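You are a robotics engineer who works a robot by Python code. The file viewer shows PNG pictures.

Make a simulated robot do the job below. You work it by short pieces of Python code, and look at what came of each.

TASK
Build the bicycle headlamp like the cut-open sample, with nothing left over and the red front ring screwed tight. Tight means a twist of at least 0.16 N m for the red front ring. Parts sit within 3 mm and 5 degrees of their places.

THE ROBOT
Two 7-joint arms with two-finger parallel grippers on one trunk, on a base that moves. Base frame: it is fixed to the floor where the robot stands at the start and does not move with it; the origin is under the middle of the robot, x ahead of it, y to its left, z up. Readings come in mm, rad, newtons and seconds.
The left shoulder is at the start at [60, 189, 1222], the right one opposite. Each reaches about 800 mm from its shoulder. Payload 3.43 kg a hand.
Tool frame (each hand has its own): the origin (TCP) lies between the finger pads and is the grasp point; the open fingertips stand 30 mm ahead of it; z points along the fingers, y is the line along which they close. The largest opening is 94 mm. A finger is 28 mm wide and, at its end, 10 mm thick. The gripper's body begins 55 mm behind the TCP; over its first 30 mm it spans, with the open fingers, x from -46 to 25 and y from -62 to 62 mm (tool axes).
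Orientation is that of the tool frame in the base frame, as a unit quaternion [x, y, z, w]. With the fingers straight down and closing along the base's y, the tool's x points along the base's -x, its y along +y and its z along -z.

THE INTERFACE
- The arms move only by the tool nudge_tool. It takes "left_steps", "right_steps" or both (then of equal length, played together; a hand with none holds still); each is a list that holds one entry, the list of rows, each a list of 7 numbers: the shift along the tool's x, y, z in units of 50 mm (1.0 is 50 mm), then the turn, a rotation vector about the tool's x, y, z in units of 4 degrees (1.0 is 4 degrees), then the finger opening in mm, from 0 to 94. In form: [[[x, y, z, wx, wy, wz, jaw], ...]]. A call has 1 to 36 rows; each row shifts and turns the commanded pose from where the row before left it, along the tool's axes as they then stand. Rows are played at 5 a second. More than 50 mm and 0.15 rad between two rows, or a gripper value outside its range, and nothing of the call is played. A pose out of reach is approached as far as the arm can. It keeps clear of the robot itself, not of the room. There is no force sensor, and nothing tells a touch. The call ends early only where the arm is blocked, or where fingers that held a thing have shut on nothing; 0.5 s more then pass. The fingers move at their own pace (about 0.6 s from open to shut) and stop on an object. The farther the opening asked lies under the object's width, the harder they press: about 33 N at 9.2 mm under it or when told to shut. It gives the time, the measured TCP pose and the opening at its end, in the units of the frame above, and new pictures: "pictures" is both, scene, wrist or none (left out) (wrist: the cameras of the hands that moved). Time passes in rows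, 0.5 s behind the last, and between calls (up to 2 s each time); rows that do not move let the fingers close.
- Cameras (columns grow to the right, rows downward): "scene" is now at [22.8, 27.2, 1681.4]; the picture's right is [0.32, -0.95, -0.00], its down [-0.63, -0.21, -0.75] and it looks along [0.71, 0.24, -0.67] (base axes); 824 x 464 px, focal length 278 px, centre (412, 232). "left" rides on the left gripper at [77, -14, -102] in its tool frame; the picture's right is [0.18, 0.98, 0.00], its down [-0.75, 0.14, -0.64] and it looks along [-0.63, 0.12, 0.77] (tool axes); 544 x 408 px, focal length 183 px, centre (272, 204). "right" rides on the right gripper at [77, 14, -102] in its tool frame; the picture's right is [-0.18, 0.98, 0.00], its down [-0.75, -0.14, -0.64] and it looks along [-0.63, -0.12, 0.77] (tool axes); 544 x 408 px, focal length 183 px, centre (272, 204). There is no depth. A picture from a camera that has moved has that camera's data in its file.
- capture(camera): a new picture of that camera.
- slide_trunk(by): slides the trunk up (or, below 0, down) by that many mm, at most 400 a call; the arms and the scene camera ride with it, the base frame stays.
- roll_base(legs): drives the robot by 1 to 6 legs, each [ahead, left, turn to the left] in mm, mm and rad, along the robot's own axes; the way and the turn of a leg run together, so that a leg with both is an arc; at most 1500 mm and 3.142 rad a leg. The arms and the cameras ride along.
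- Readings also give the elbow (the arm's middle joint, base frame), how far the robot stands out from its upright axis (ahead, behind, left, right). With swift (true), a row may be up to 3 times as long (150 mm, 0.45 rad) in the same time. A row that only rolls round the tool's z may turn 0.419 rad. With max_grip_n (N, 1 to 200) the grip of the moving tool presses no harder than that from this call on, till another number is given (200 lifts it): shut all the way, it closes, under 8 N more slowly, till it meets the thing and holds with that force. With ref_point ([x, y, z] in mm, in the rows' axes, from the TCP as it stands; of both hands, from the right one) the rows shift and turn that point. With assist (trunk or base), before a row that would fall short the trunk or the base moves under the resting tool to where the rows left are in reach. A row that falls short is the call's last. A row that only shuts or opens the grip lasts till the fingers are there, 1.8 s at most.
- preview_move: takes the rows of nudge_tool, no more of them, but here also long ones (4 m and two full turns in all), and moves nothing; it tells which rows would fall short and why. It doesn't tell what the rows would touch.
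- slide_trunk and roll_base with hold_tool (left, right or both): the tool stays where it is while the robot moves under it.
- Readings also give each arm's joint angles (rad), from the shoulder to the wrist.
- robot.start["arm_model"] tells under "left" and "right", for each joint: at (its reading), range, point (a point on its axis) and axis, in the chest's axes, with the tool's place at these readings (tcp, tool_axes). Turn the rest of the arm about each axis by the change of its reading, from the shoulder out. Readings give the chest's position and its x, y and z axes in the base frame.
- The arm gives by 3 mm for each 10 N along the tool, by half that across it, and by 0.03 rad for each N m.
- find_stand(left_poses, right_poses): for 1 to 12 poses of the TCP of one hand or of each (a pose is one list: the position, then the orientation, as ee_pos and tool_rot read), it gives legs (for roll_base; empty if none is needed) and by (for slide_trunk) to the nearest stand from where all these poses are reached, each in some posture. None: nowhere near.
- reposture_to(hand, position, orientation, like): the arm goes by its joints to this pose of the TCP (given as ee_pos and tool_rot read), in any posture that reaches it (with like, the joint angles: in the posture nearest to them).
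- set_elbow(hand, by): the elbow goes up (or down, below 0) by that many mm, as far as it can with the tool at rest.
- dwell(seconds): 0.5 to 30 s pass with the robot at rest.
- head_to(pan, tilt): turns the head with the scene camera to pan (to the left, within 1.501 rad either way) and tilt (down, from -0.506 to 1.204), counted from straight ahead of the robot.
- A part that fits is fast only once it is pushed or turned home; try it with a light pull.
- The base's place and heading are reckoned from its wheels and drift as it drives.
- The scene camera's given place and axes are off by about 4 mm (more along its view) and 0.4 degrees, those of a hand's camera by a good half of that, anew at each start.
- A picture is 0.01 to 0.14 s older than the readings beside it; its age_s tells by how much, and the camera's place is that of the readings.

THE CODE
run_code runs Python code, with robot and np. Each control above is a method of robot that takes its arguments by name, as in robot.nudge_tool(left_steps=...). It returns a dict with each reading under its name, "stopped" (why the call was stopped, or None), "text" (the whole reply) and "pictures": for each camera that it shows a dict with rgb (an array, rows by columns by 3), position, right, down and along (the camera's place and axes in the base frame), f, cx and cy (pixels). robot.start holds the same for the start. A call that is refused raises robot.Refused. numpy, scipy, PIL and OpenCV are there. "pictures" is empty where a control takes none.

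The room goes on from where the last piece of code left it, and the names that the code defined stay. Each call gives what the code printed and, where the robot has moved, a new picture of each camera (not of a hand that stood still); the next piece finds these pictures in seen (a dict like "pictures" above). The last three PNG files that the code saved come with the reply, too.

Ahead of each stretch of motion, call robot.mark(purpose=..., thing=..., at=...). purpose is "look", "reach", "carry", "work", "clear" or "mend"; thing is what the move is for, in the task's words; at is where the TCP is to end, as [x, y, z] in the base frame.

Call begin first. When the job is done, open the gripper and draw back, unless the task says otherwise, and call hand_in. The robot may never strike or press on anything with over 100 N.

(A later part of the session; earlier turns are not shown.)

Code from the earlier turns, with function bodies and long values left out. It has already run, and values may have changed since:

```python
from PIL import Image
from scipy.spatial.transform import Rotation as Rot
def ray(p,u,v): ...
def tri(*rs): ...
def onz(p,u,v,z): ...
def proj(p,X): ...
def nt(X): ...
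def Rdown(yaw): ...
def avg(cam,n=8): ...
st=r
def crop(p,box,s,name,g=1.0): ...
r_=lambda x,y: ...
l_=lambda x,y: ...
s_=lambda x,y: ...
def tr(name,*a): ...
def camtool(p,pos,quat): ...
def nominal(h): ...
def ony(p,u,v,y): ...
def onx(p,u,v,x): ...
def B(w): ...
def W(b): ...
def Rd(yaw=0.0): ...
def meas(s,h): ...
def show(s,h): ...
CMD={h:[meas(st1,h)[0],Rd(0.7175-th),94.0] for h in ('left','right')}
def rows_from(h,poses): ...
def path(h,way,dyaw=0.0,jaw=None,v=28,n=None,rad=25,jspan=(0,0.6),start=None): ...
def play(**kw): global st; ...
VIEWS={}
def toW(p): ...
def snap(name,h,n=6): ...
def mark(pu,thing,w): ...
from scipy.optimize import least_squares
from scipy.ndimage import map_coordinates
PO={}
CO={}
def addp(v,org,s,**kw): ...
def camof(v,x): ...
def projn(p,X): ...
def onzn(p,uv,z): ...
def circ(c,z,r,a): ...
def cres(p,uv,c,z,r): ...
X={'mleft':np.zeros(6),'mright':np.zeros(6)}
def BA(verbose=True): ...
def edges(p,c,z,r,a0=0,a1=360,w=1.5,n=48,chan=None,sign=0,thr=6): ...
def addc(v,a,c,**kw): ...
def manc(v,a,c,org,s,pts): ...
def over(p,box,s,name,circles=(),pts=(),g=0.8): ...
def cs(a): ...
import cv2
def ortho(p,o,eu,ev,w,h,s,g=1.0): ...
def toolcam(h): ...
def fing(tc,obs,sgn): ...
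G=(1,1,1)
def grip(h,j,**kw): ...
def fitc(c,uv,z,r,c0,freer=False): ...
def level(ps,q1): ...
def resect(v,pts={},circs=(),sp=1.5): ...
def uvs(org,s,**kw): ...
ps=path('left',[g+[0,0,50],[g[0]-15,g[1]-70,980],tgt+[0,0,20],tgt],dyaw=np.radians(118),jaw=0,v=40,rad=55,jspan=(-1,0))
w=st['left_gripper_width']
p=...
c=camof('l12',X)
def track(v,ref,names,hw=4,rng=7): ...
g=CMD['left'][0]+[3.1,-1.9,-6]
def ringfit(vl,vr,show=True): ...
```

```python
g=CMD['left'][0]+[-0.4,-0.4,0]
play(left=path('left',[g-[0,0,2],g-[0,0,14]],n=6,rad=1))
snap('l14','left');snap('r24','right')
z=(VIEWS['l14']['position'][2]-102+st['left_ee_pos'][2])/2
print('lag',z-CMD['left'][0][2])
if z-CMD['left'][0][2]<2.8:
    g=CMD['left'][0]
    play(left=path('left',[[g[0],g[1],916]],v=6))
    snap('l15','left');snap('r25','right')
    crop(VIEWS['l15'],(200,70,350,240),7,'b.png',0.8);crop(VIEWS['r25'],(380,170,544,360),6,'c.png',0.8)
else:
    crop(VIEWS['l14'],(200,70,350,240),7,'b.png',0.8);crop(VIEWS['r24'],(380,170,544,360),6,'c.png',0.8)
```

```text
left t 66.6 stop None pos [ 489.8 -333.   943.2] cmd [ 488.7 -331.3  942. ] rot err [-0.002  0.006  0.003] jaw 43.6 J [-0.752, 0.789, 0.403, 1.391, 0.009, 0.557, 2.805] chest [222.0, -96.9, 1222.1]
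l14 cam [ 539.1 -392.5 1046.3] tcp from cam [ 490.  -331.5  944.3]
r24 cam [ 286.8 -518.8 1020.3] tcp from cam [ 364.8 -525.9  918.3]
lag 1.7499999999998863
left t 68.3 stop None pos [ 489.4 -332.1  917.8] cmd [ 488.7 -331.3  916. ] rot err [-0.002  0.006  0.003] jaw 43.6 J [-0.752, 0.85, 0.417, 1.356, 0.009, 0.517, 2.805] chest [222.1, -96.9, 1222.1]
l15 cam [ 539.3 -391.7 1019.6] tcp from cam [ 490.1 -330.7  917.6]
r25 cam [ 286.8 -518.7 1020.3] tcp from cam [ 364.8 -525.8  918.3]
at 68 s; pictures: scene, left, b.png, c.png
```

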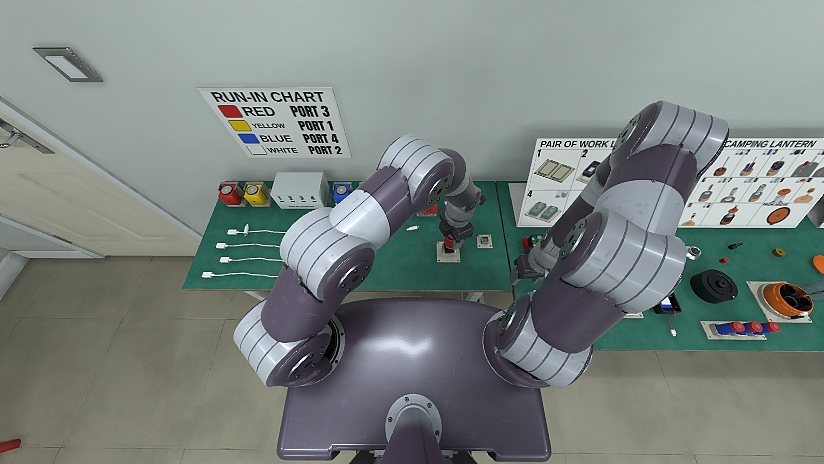

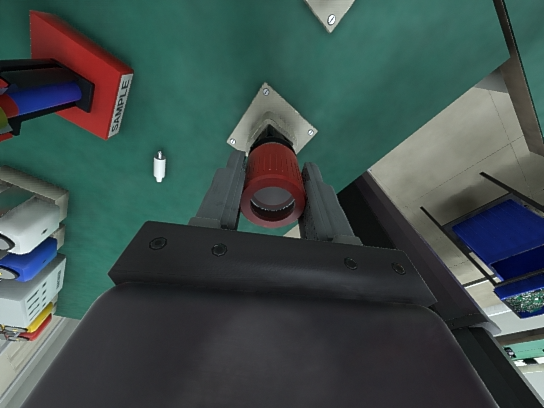

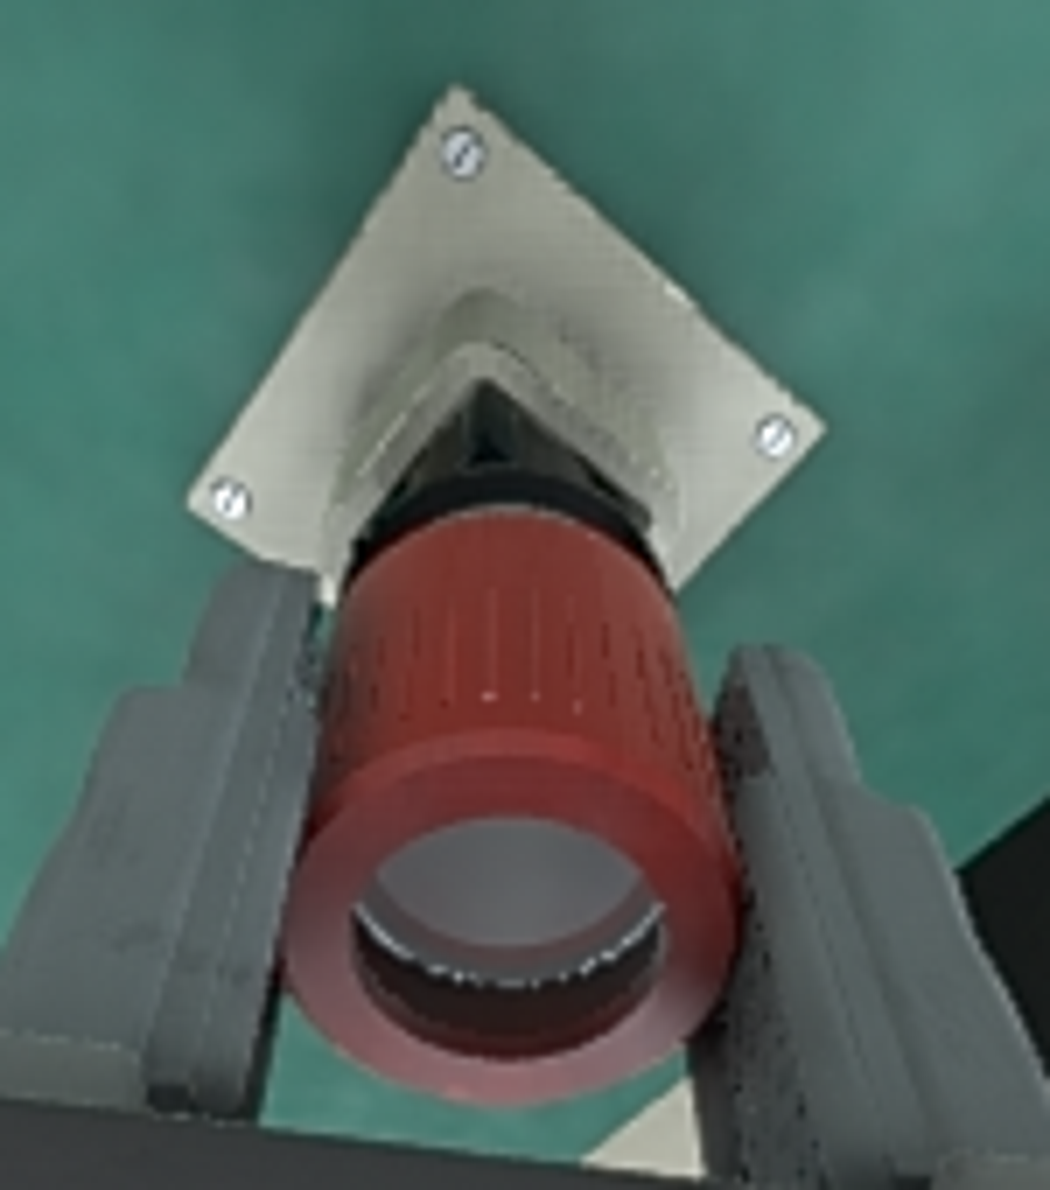

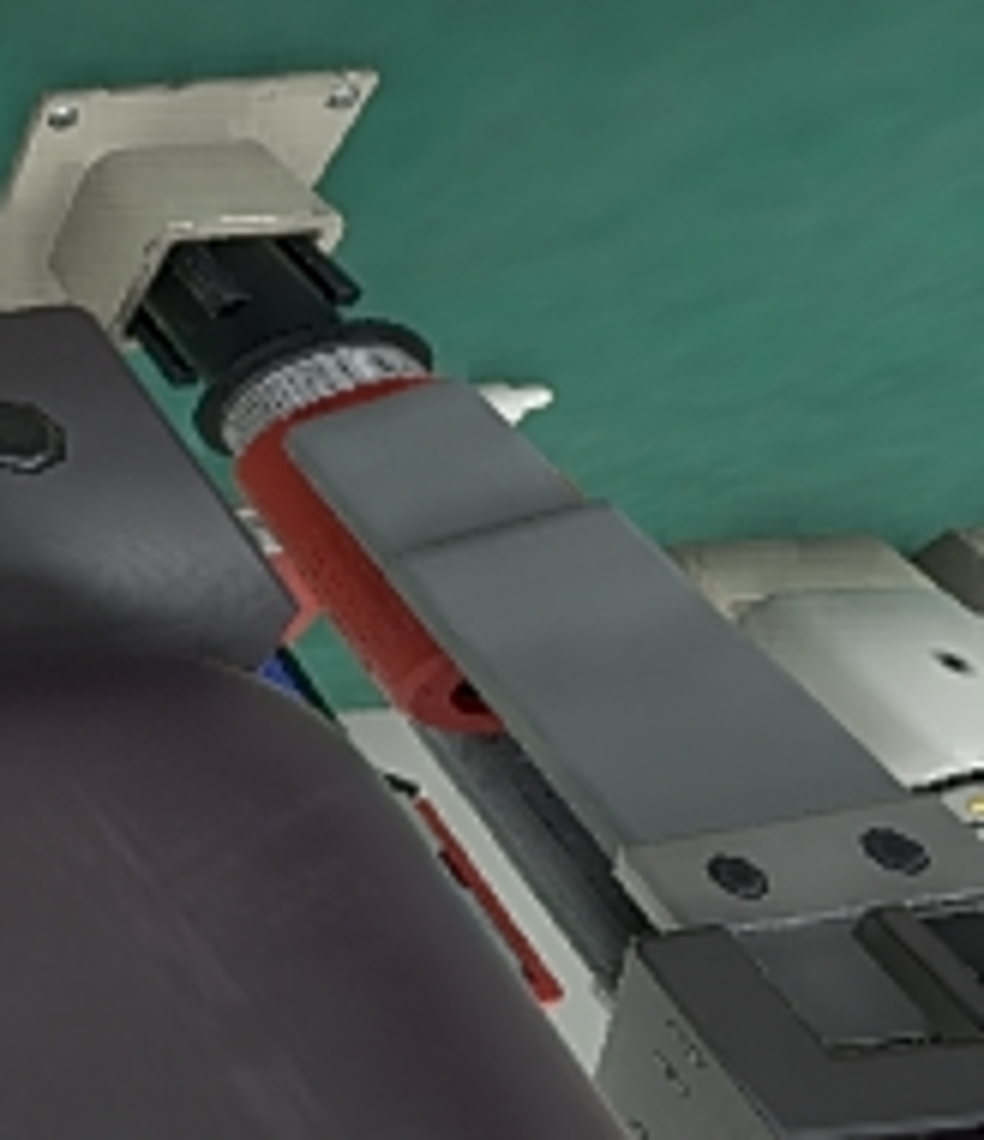

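```python
DR=camof('r23',X)
def ringz(p,zg):
    d=dict(DR,rgb=p['rgb']);zs=np.arange(zg-8,zg+6,0.1);out=[]
    red=p['rgb'][...,0]-p['rgb'][...,1]
    for a in np.radians(np.arange(160,290,4)):
        u=projn(d,np.c_[np.tile(X['aH']+22.1*np.array([np.cos(a),np.sin(a)]),(len(zs),1)),zs])
        I=map_coordinates(red,[u[:,1]-.5,u[:,0]-.5],order=1)
        if I.max()>35:
            i=np.argmax(I>0.5*I.max()); out.append(zs[i])
    return (round(float(np.median(out)),2),len(out),round(float(np.std(out)),2)) if out else None
cnt=[30]
def state(zg,pics=True):
    cnt[0]+=1;a=snap('l%d'%cnt[0],'left',4);b=snap('r%d'%cnt[0],'right',4)
    z=(a['position'][2]-102+st['left_ee_pos'][2])/2;lag=z-CMD['left'][0][2]
    print(' #',cnt[0],'tcp z',round(z,2),'lag',round(lag,2),'ring bottom',ringz(b,zg))
    if pics: crop(a,(200,70,350,240),6,'b.png',0.8);crop(b,(380,170,544,360),6,'c.png',0.8)
    return lag
print(ringz(VIEWS['r25'],881),ringz(VIEWS['r24'],907))
g=CMD['left'][0]
play(left=path('left',[g-[0,0,4]],n=3))
lag=state(878)
```

```text
(881.9, 27, 0.28) (907.7, 30, 1.98)
left t 69.2 stop None pos [ 489.4 -331.5  913.6] cmd [ 488.7 -331.3  912. ] rot err [-0.003  0.003  0.003] jaw 43.6 J [-0.752, 0.86, 0.419, 1.351, 0.007, 0.51, 2.806] chest [222.1, -96.8, 1222.1]
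l31 cam [ 537.9 -391.9 1016.3] tcp from cam [ 488.8 -330.9  914.3]
r31 cam [ 286.8 -518.7 1020.3] tcp from cam [ 364.8 -525.8  918.3]
 # 31 tcp z 913.95 lag 1.95 ring bottom (877.2, 25, 0.24)
at 69 s; pictures: scene, left, b.png, c.png
```

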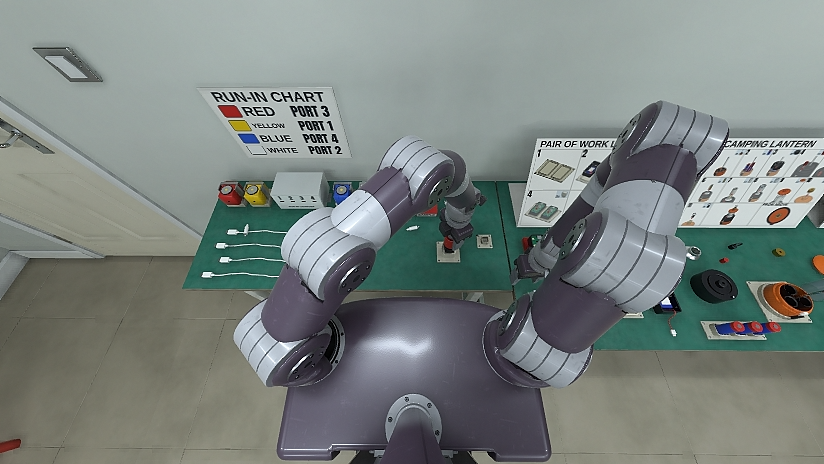

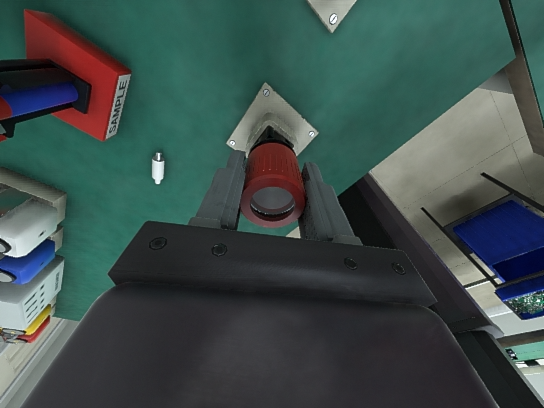

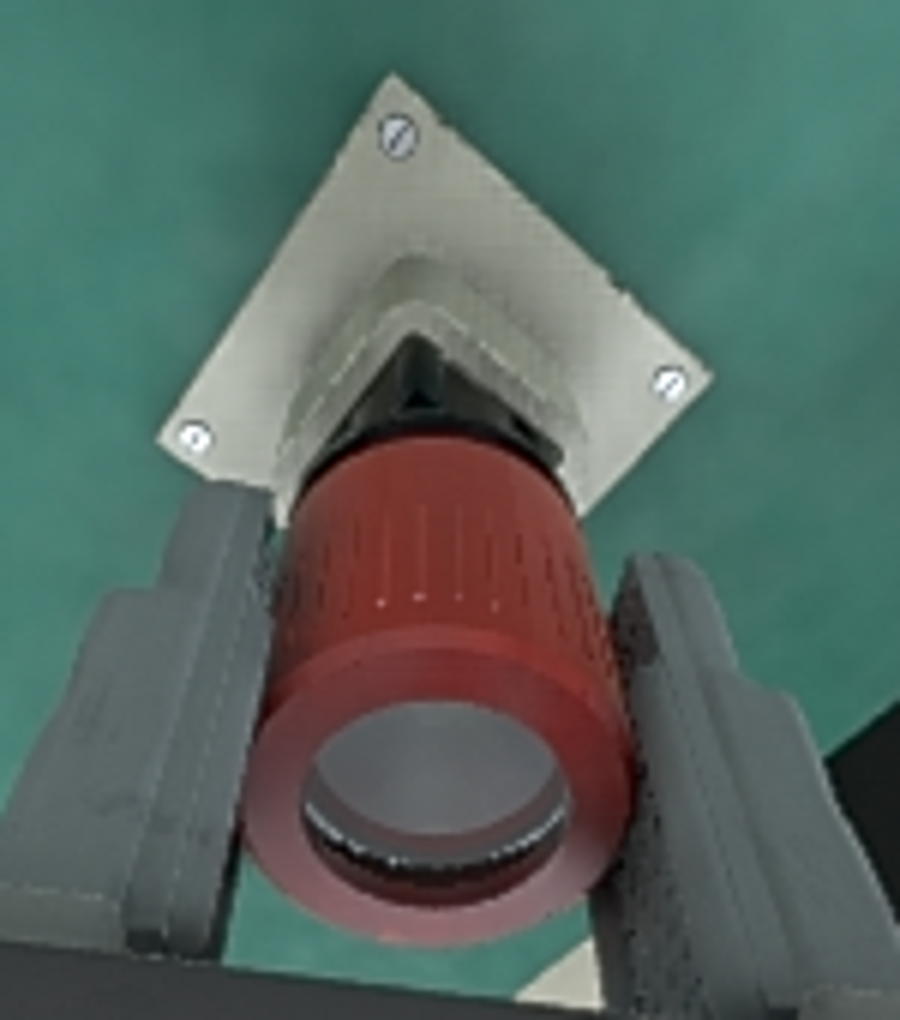

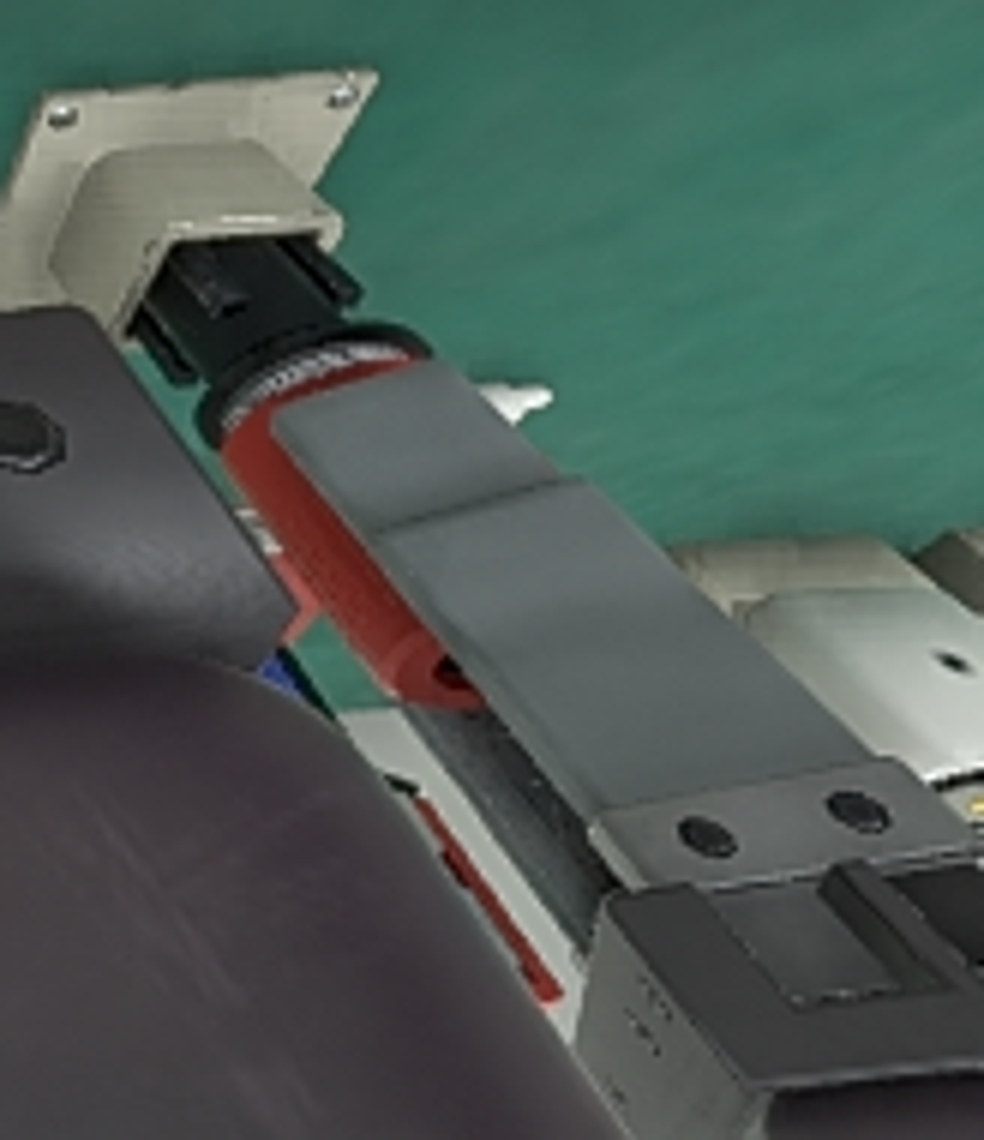

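```python
g=CMD['left'][0]
play(left=path('left',[g-[0,0,5]],n=4))
lag=state(874)
```

```text
left t 70.1 stop None pos [ 489.2 -331.7  913.4] cmd [ 488.7 -331.3  907. ] rot err [-0.003  0.     0.003] jaw 43.6 J [-0.754, 0.866, 0.417, 1.346, 0.005, 0.51, 2.81] chest [220.6, -98.1, 1222.1]
l32 cam [ 537.4 -392.2 1016.2] tcp from cam [ 488.3 -331.2  914.2]
r32 cam [ 286.8 -518.4 1019.3] tcp from cam [ 364.8 -525.5  917.3]
 # 32 tcp z 913.8 lag 6.8 ring bottom (876.6, 27, 0.38)
at 70 s; pictures: scene, b.png, c.png
```

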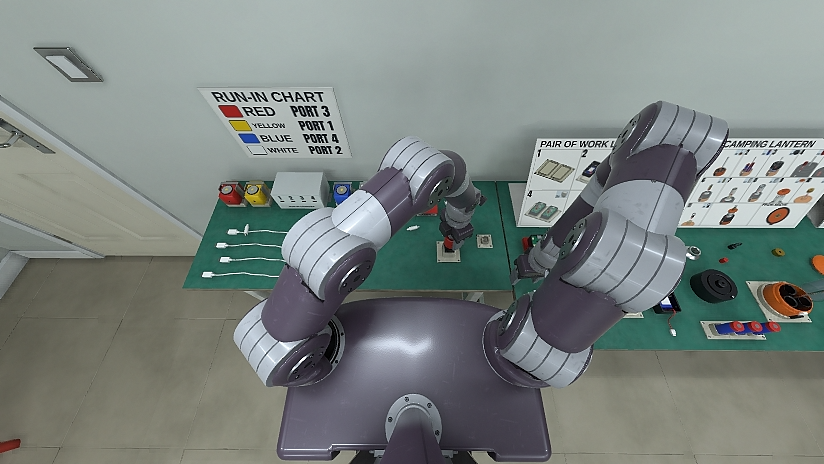

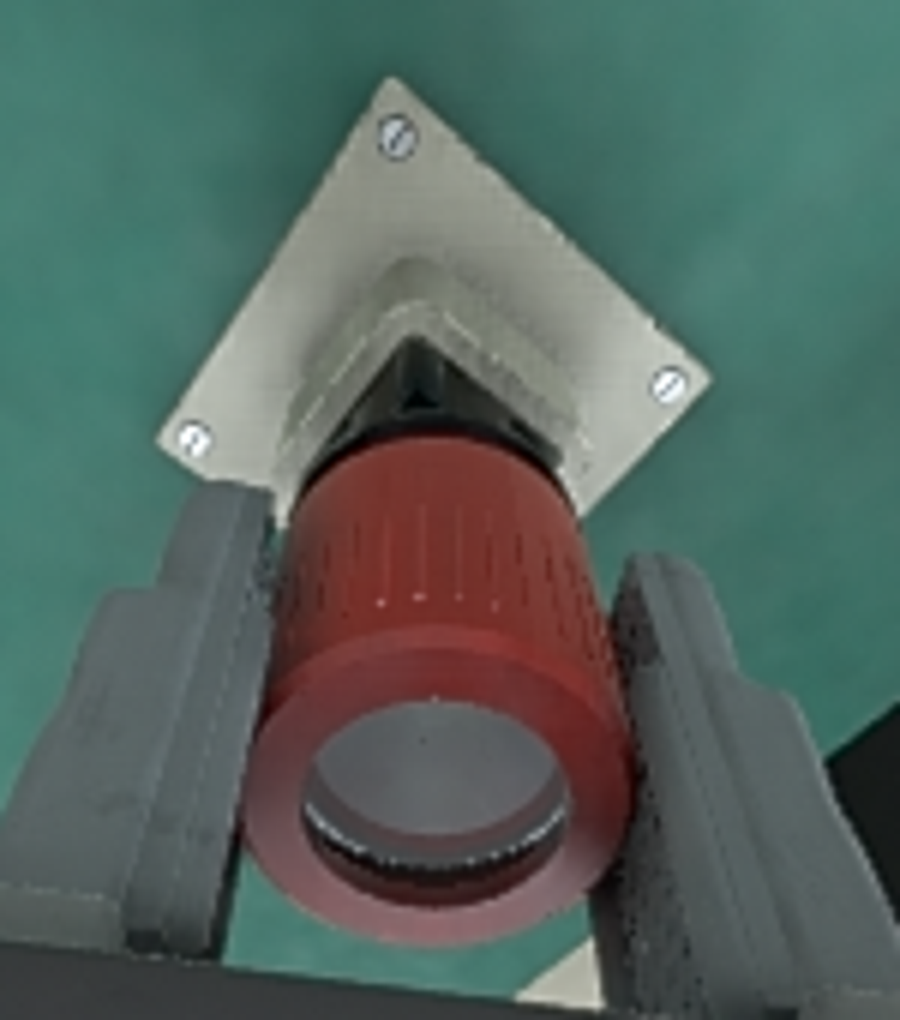

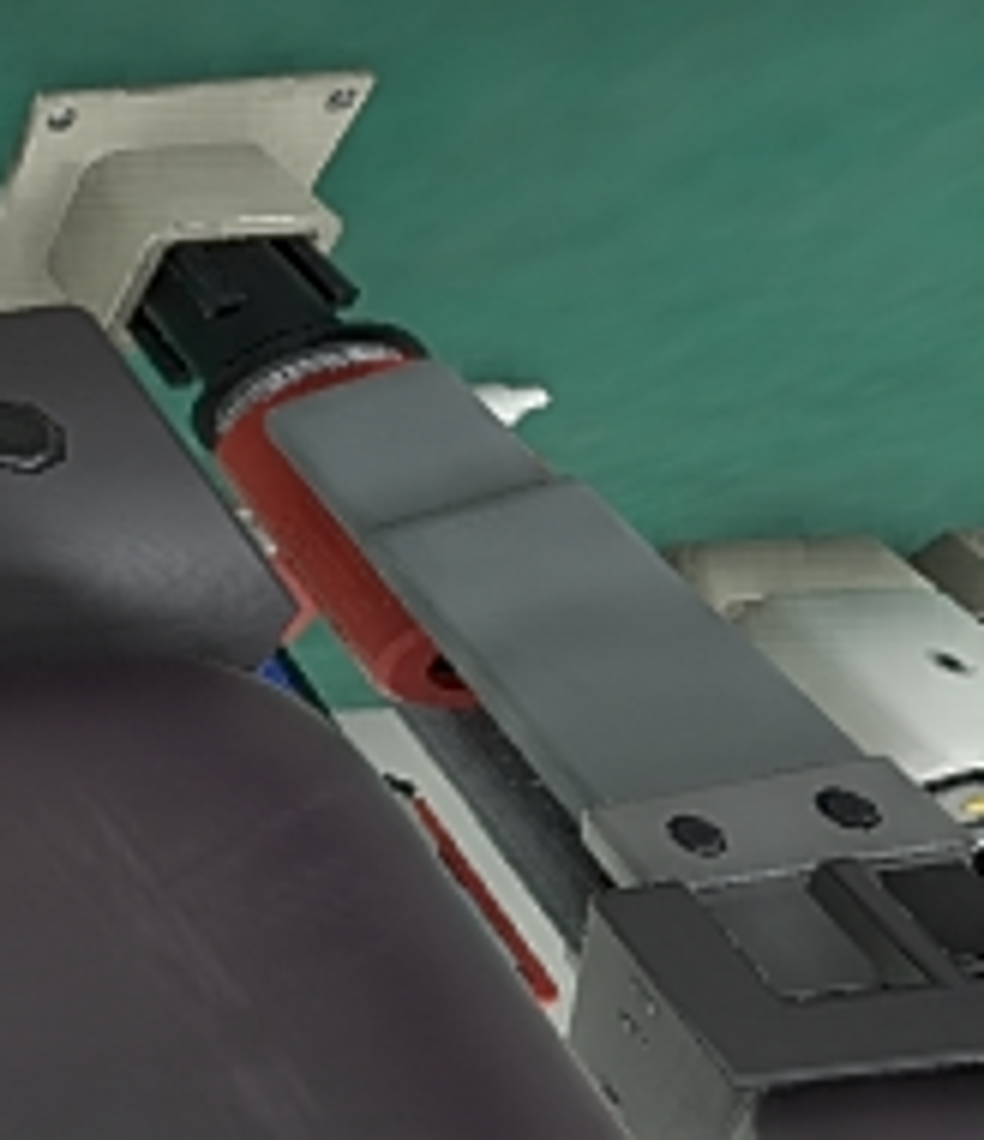

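```python
def roll(ang,n,jaw=None,ref=None,pre=(),post=(),**kw):
    """ang: turn about +z of the bench (below 0: clockwise from above)"""
    global st
    p,q,j=CMD['left'];j=j if jaw is None else jaw
    w=np.ones(n)
    if n>=4: w[0]=w[-1]=0.5
    w/=w.sum()
    rows=[list(r) for r in pre]+[[0,0,0,0,0,float(-np.degrees(ang*x)/4),j] for x in w]+[list(r) for r in post]
    if ref is not None: kw['ref_point']=list(ref)
    st=robot.nudge_tool(left_steps=[rows],**kw)
    r=np.array(ref if ref is not None else [0,0,0.])
    for row in rows:
        c=p+q.apply(r)+q.apply(np.array(row[:3])*50.);q=q*Rot.from_rotvec(np.radians(np.array(row[3:6])*4.));p=c-q.apply(r)
    CMD['left']=[p,q,rows[-1][6]];show(st,'left')
    if st['stopped']: print(st['text'])
def ringz2(v,zg):
    global DR
    X['v'+v]=np.zeros(6);pr=track(v,'r22',('hNL','hNR','kNL'))
    import io,contextlib
    with contextlib.redirect_stdout(io.StringIO()): DR=resect(v,pr)
    return ringz(VIEWS[v],zg),len(pr)
print(ringz2('r31',877),ringz2('r32',877))
mark('work','red front ring',[488,-330,906])
roll(-np.pi,14,ref=[-1.6,0,0],pre=[[0,0,-2.2/50,0,0,0,0]])
state(875);print(ringz2('r%d'%cnt[0],875))
```

```text
((877.2, 25, 0.22), 3) ((876.6, 28, 0.22), 3)
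left t 73.5 stop None pos [ 487.7 -329.5  913. ] cmd [ 487.2 -328.5  909.2] rot err [0.    0.003 0.003] jaw 43.6 J [-0.752, 0.85, 0.442, 1.342, 0.002, 0.511, -0.328] chest [221.7, -96.4, 1222.2]
l33 cam [ 439.3 -268.4 1014.8] tcp from cam [ 488.5 -329.4  912.8]
r33 cam [ 287.5 -518.4 1019.4] tcp from cam [ 365.5 -525.5  917.4]
 # 33 tcp z 912.9 lag 3.7 ring bottom (876.3, 23, 0.37)
((876.4, 23, 0.22), 3)
at 74 s; pictures: scene, left, b.png, c.png
```

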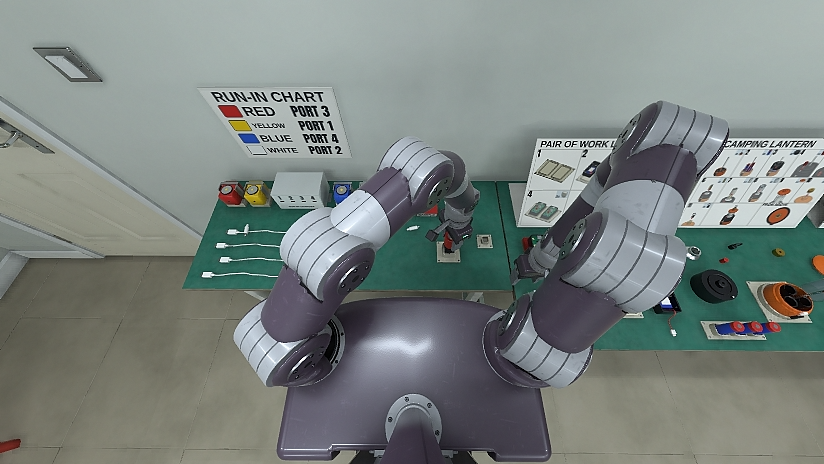

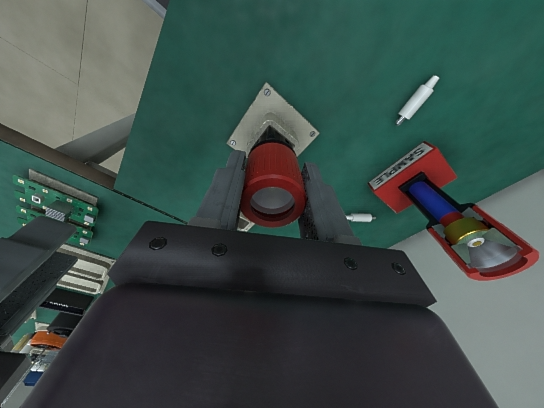

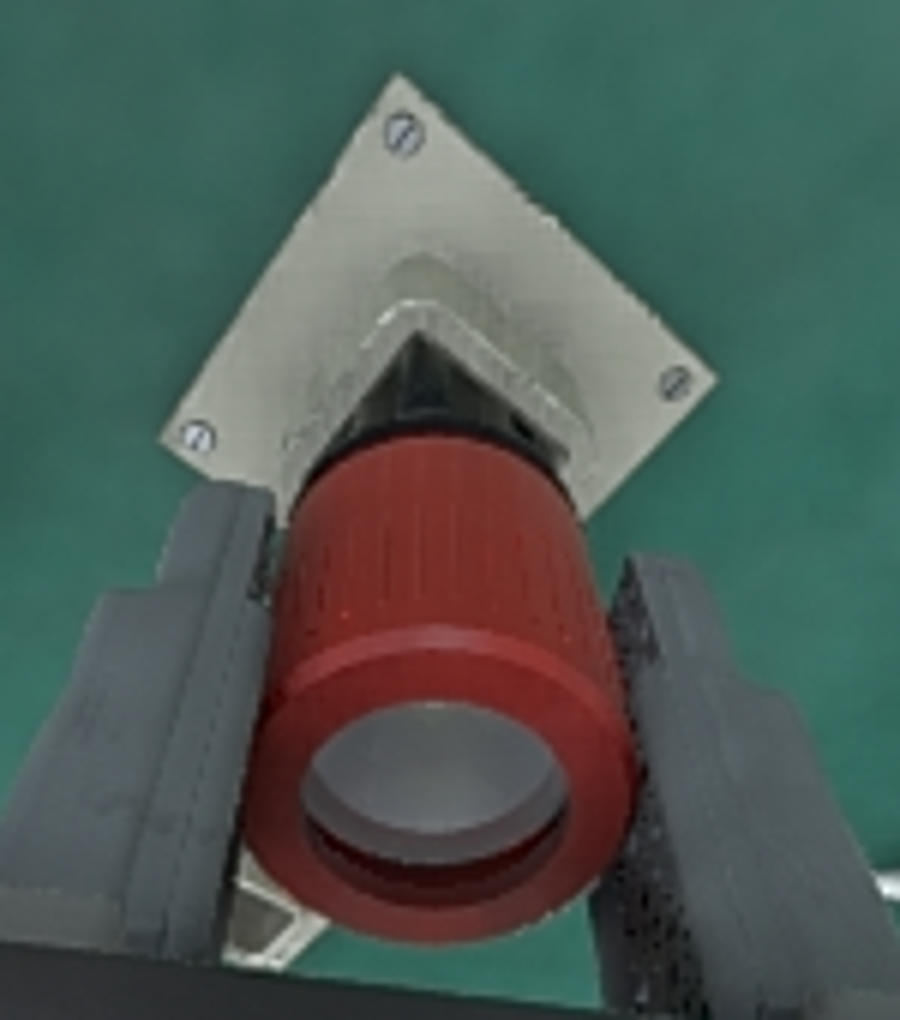

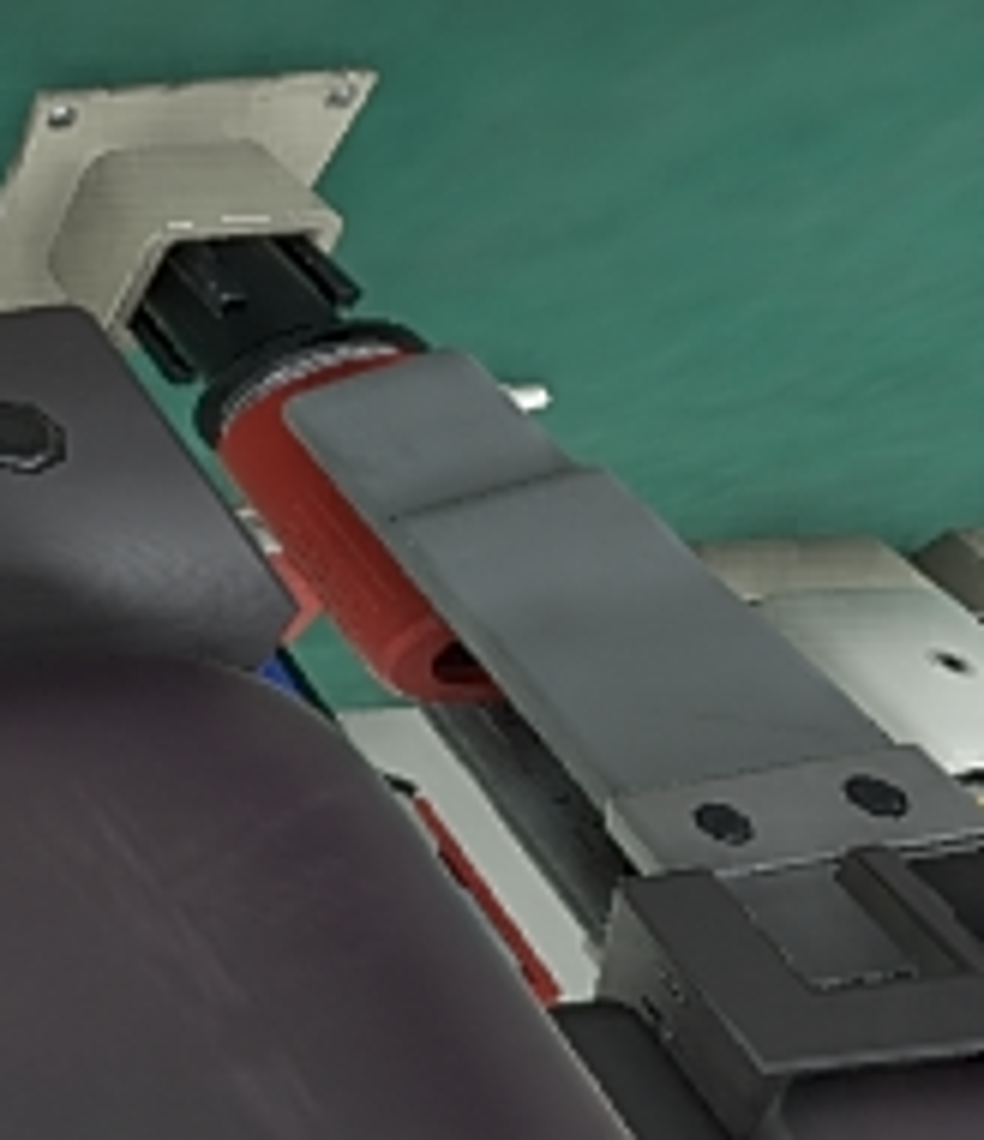

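```python
roll(-2.52,9,ref=[-1.6,0,0],pre=[[0,0,0.6/50,0,0,0,0]][:0])
state(875);print(ringz2('r%d'%cnt[0],875))
```

```text
left t 75.7 stop None pos [ 489.1 -330.9  911.7] cmd [ 489.4 -330.6  909.2] rot err [ 0.009  0.003 -0.004] jaw 43.6 J [-0.754, 0.855, 0.449, 1.318, -0.007, 0.525, -2.847] chest [221.7, -96.6, 1222.2]
l34 cam [ 565.3 -354.2 1013.9] tcp from cam [ 489.9 -333.2  911.9]
r34 cam [ 287.3 -518.6 1019.3] tcp from cam [ 365.3 -525.7  917.3]
 # 34 tcp z 911.8 lag 2.6 ring bottom (876.0, 20, 0.35)
((875.8, 20, 0.34), 3)
at 76 s; pictures: scene, left, b.png, c.png
```

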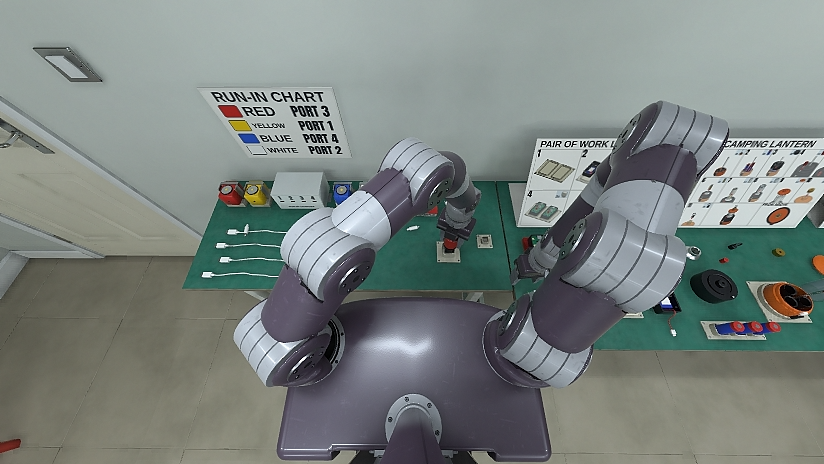

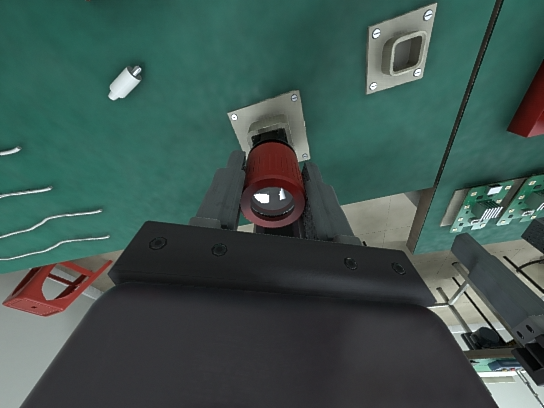

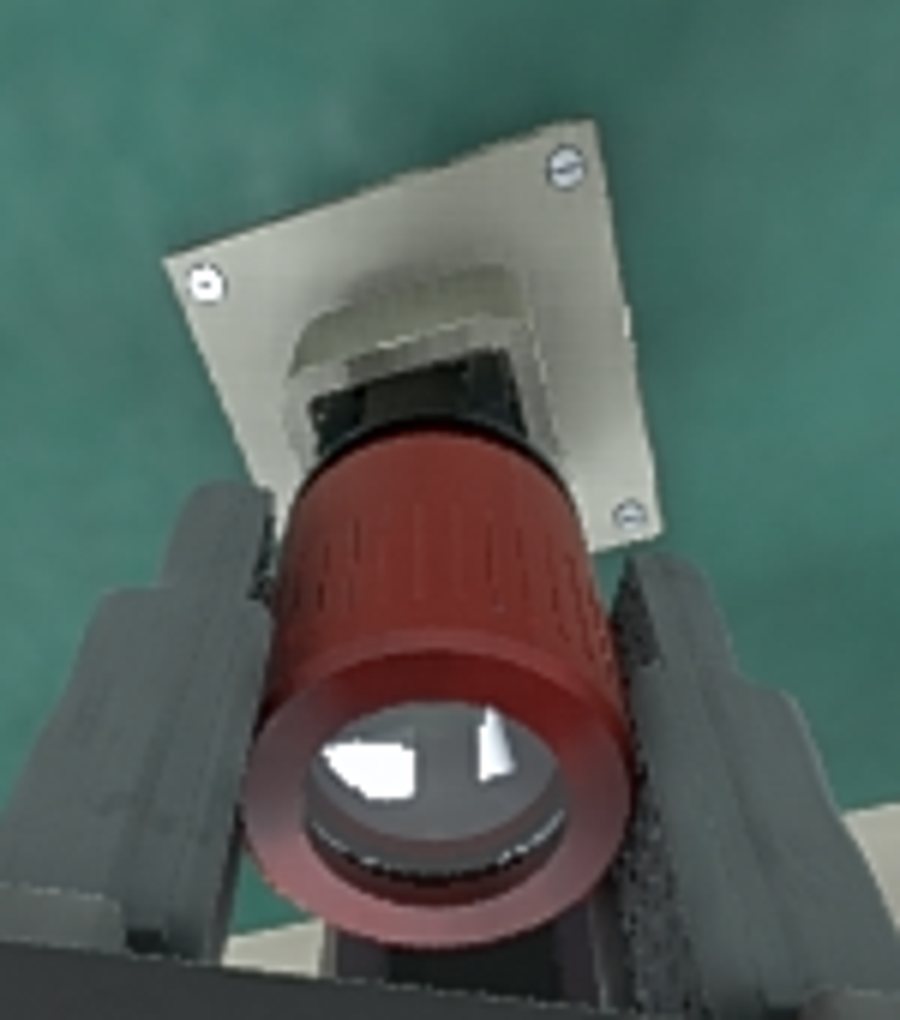

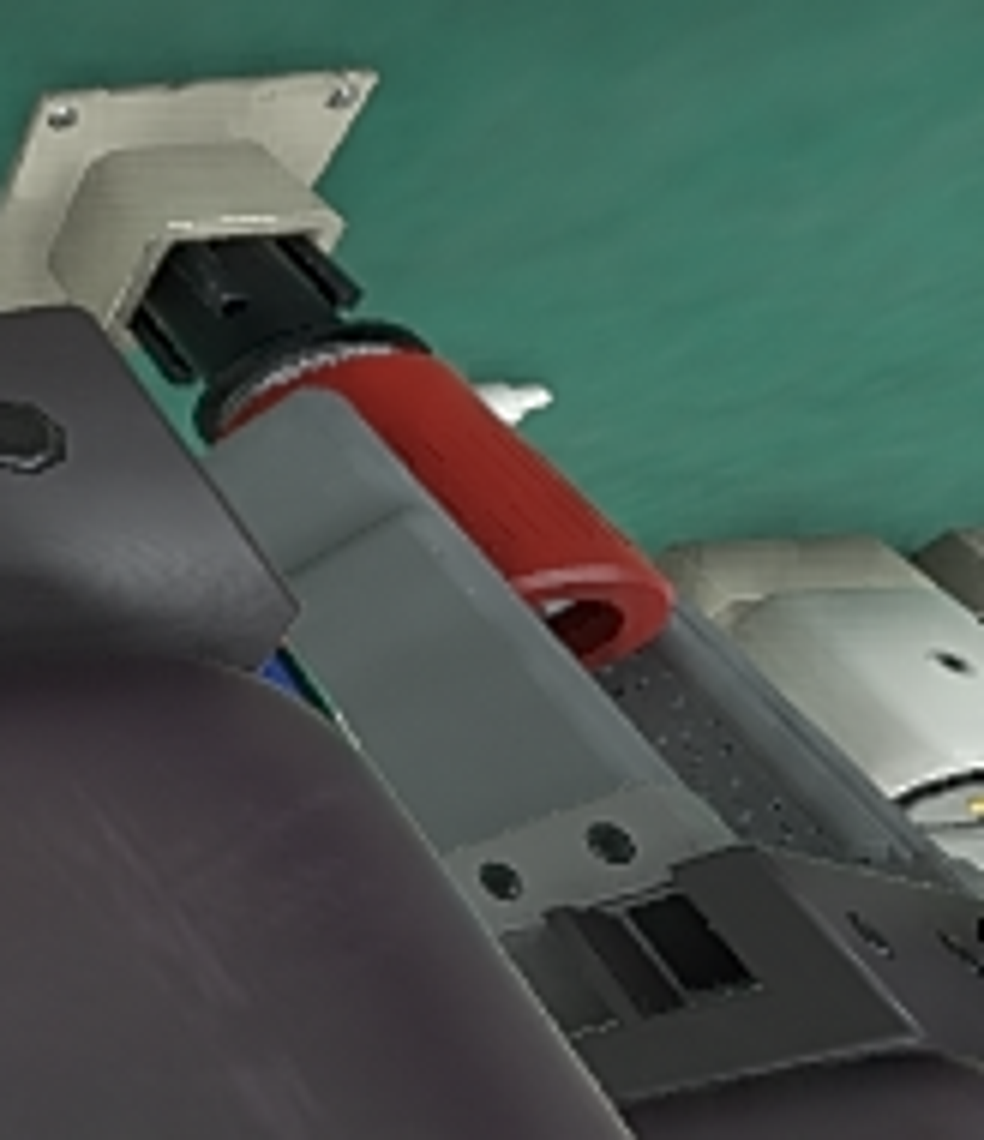

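```python
def rewind(shift=(0,0,0),ang=5.7):
    pre=[[0,0,0,0,0,0,56]]
    if any(shift): pre.append([shift[0]/50,shift[1]/50,shift[2]/50,0,0,-np.degrees(0.1)/4,56]);ang-=0.1
    roll(ang,int(np.ceil(ang/0.41))+1,jaw=56,pre=pre)
rewind((-1.6,0,0))
state(875,False);print(ringz2('r%d'%cnt[0],875))
crop(VIEWS['l%d'%cnt[0]],(200,70,350,240),6,'a.png',0.8)
roll(-5.7,18,jaw=0,pre=[[0,0,0,0,0,0,0]]*1+[[0,0,1.4/50,0,0,0,0]],max_grip_n=12)
state(874);print(ringz2('r%d'%cnt[0],874))
```

```text
left t 79.8 stop None pos [ 488.9 -330.6  911. ] cmd [ 487.9 -329.9  909.2] rot err [-0.003  0.003  0.005] jaw 55.4 J [-0.752, 0.841, 0.471, 1.314, 0.005, 0.517, 2.85] chest [222.1, -96.8, 1222.2]
l35 cam [ 540.5 -389.5 1014. ] tcp from cam [ 489.1 -330.5  912. ]
r35 cam [ 287.7 -517.6 1020.5] tcp from cam [ 365.7 -524.7  918.5]
 # 35 tcp z 911.5 lag 2.3 ring bottom (876.2, 10, 0.15)
((876.2, 10, 0.16), 3)
left t 85.0 stop None pos [ 488.8 -330.2  909.5] cmd [ 487.9 -329.9  907.8] rot err [0.002 0.003 0.002] jaw 43.5 J [-0.754, 0.836, 0.492, 1.293, 0.0, 0.524, -2.848] chest [222.0, -96.3, 1222.2]
l36 cam [ 563.8 -351.9 1012.4] tcp from cam [ 488.3 -330.9  910.4]
r36 cam [ 287.8 -517.4 1020.5] tcp from cam [ 365.8 -524.5  918.5]
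 # 36 tcp z 909.95 lag 2.15 ring bottom (874.2, 17, 0.2)
((874.4, 17, 0.21), 3)
at 85 s; pictures: scene, a.png, b.png, c.png
```

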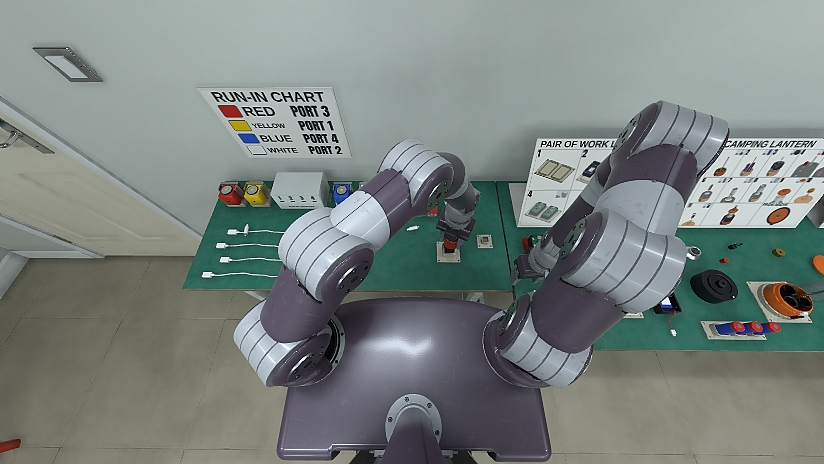

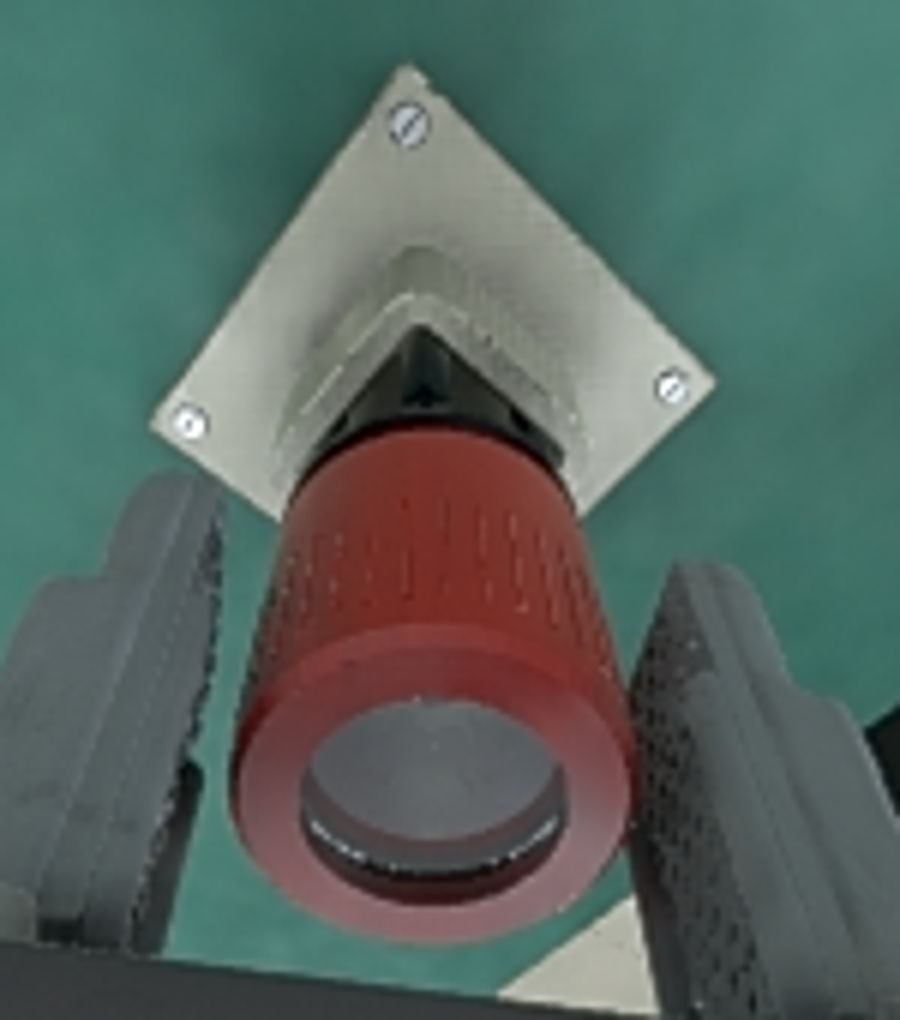

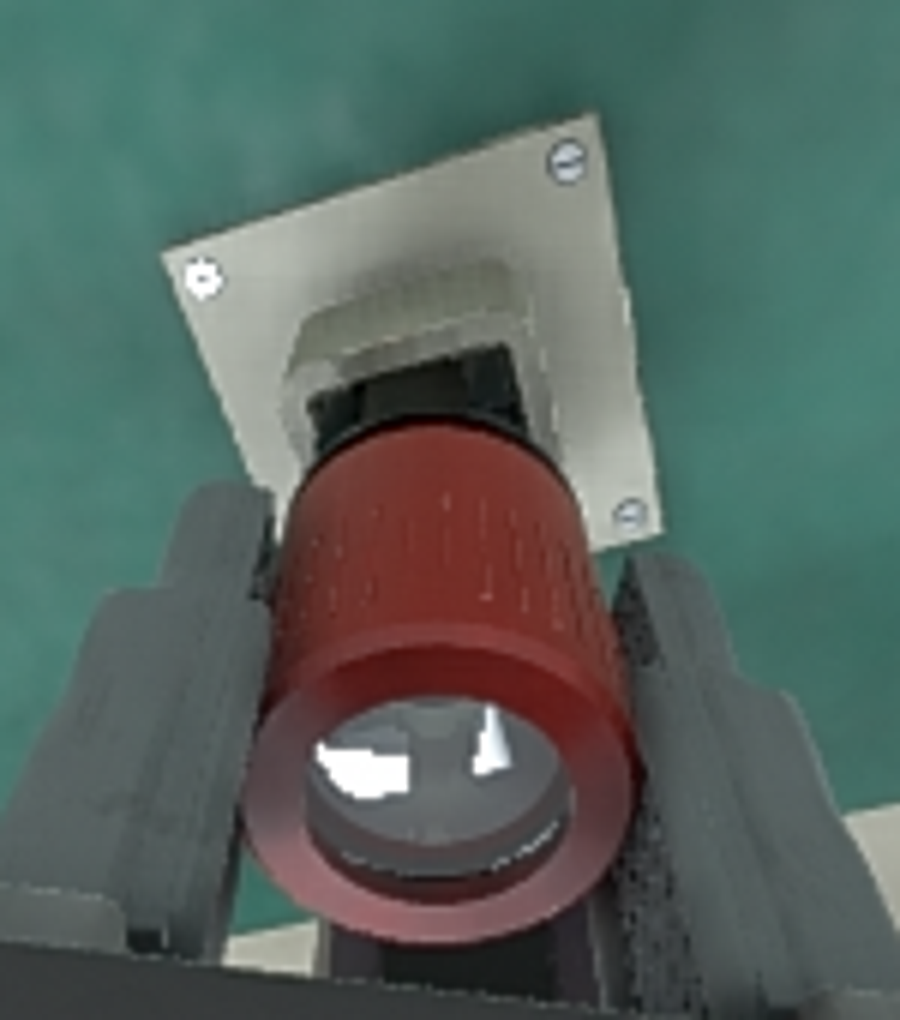

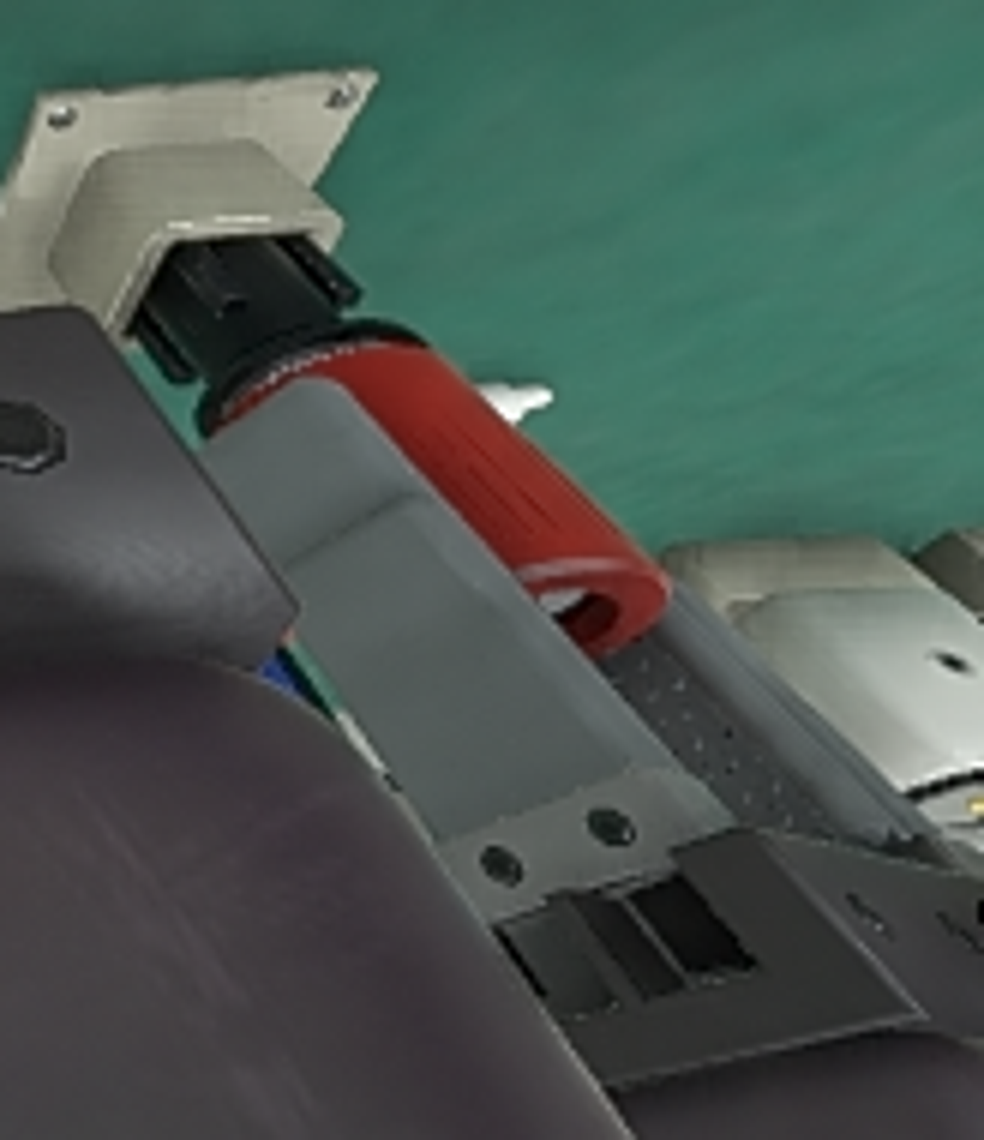

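```python
def unroll(v):
    p=VIEWS[v];tl=dict(toolcam('left'),rgb=p['rgb'])
    a,z=np.meshgrid(np.radians(np.arange(-70,50,0.125)),np.arange(-8,36,0.25))
    Xs=np.stack([-0.5+22*np.cos(a),22*np.sin(a),z],-1);uv=projn(tl,Xs).astype(np.float32)-.5
    I=cv2.remap(p['rgb'].mean(2).astype(np.float32),uv[...,0],uv[...,1],cv2.INTER_CUBIC)
    return I-cv2.GaussianBlur(I,(0,0),sigmaX=24,sigmaY=1)
def ribs(vs,name='a.png'):
    Image.fromarray(np.clip(128+12*np.vstack([unroll(v) for v in vs]),0,255).astype(np.uint8)).save(name)
rewind()
roll(-2.85,10,jaw=0,pre=[[0,0,0,0,0,0,0],[0,0,1.4/50,0,0,0,0]])
state(874);print(ringz2('r%d'%cnt[0],874))
ribs(['l32','l33','l34','l35','l36','l37'])
```

```text
left t 88.9 stop None pos [ 488.6 -330.3  909.1] cmd [ 487.9 -329.9  907.8] rot err [0.002 0.004 0.001] jaw 55.5 J [-0.754, 0.831, 0.503, 1.29, 0.002, 0.518, 2.85] chest [222.1, -96.7, 1222.2]
left t 92.9 stop None pos [ 487.6 -330.5  908.5] cmd [ 487.9 -329.9  906.4] rot err [0.004 0.002 0.003] jaw 43.7 J [-0.756, 0.833, 0.508, 1.283, -0.005, 0.524, 0.009] chest [221.8, -96.3, 1222.2]
l37 cam [ 422.3 -289.5 1011.8] tcp from cam [ 488.6 -331.3  909.8]
r37 cam [ 287.7 -517.3 1020.6] tcp from cam [ 365.7 -524.4  918.6]
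 # 37 tcp z 909.15 lag 2.75 ring bottom (873.5, 9, 0.45)
((873.5, 9, 0.51), 3)
at 93 s; pictures: scene, left, b.png, c.png, a.png
```

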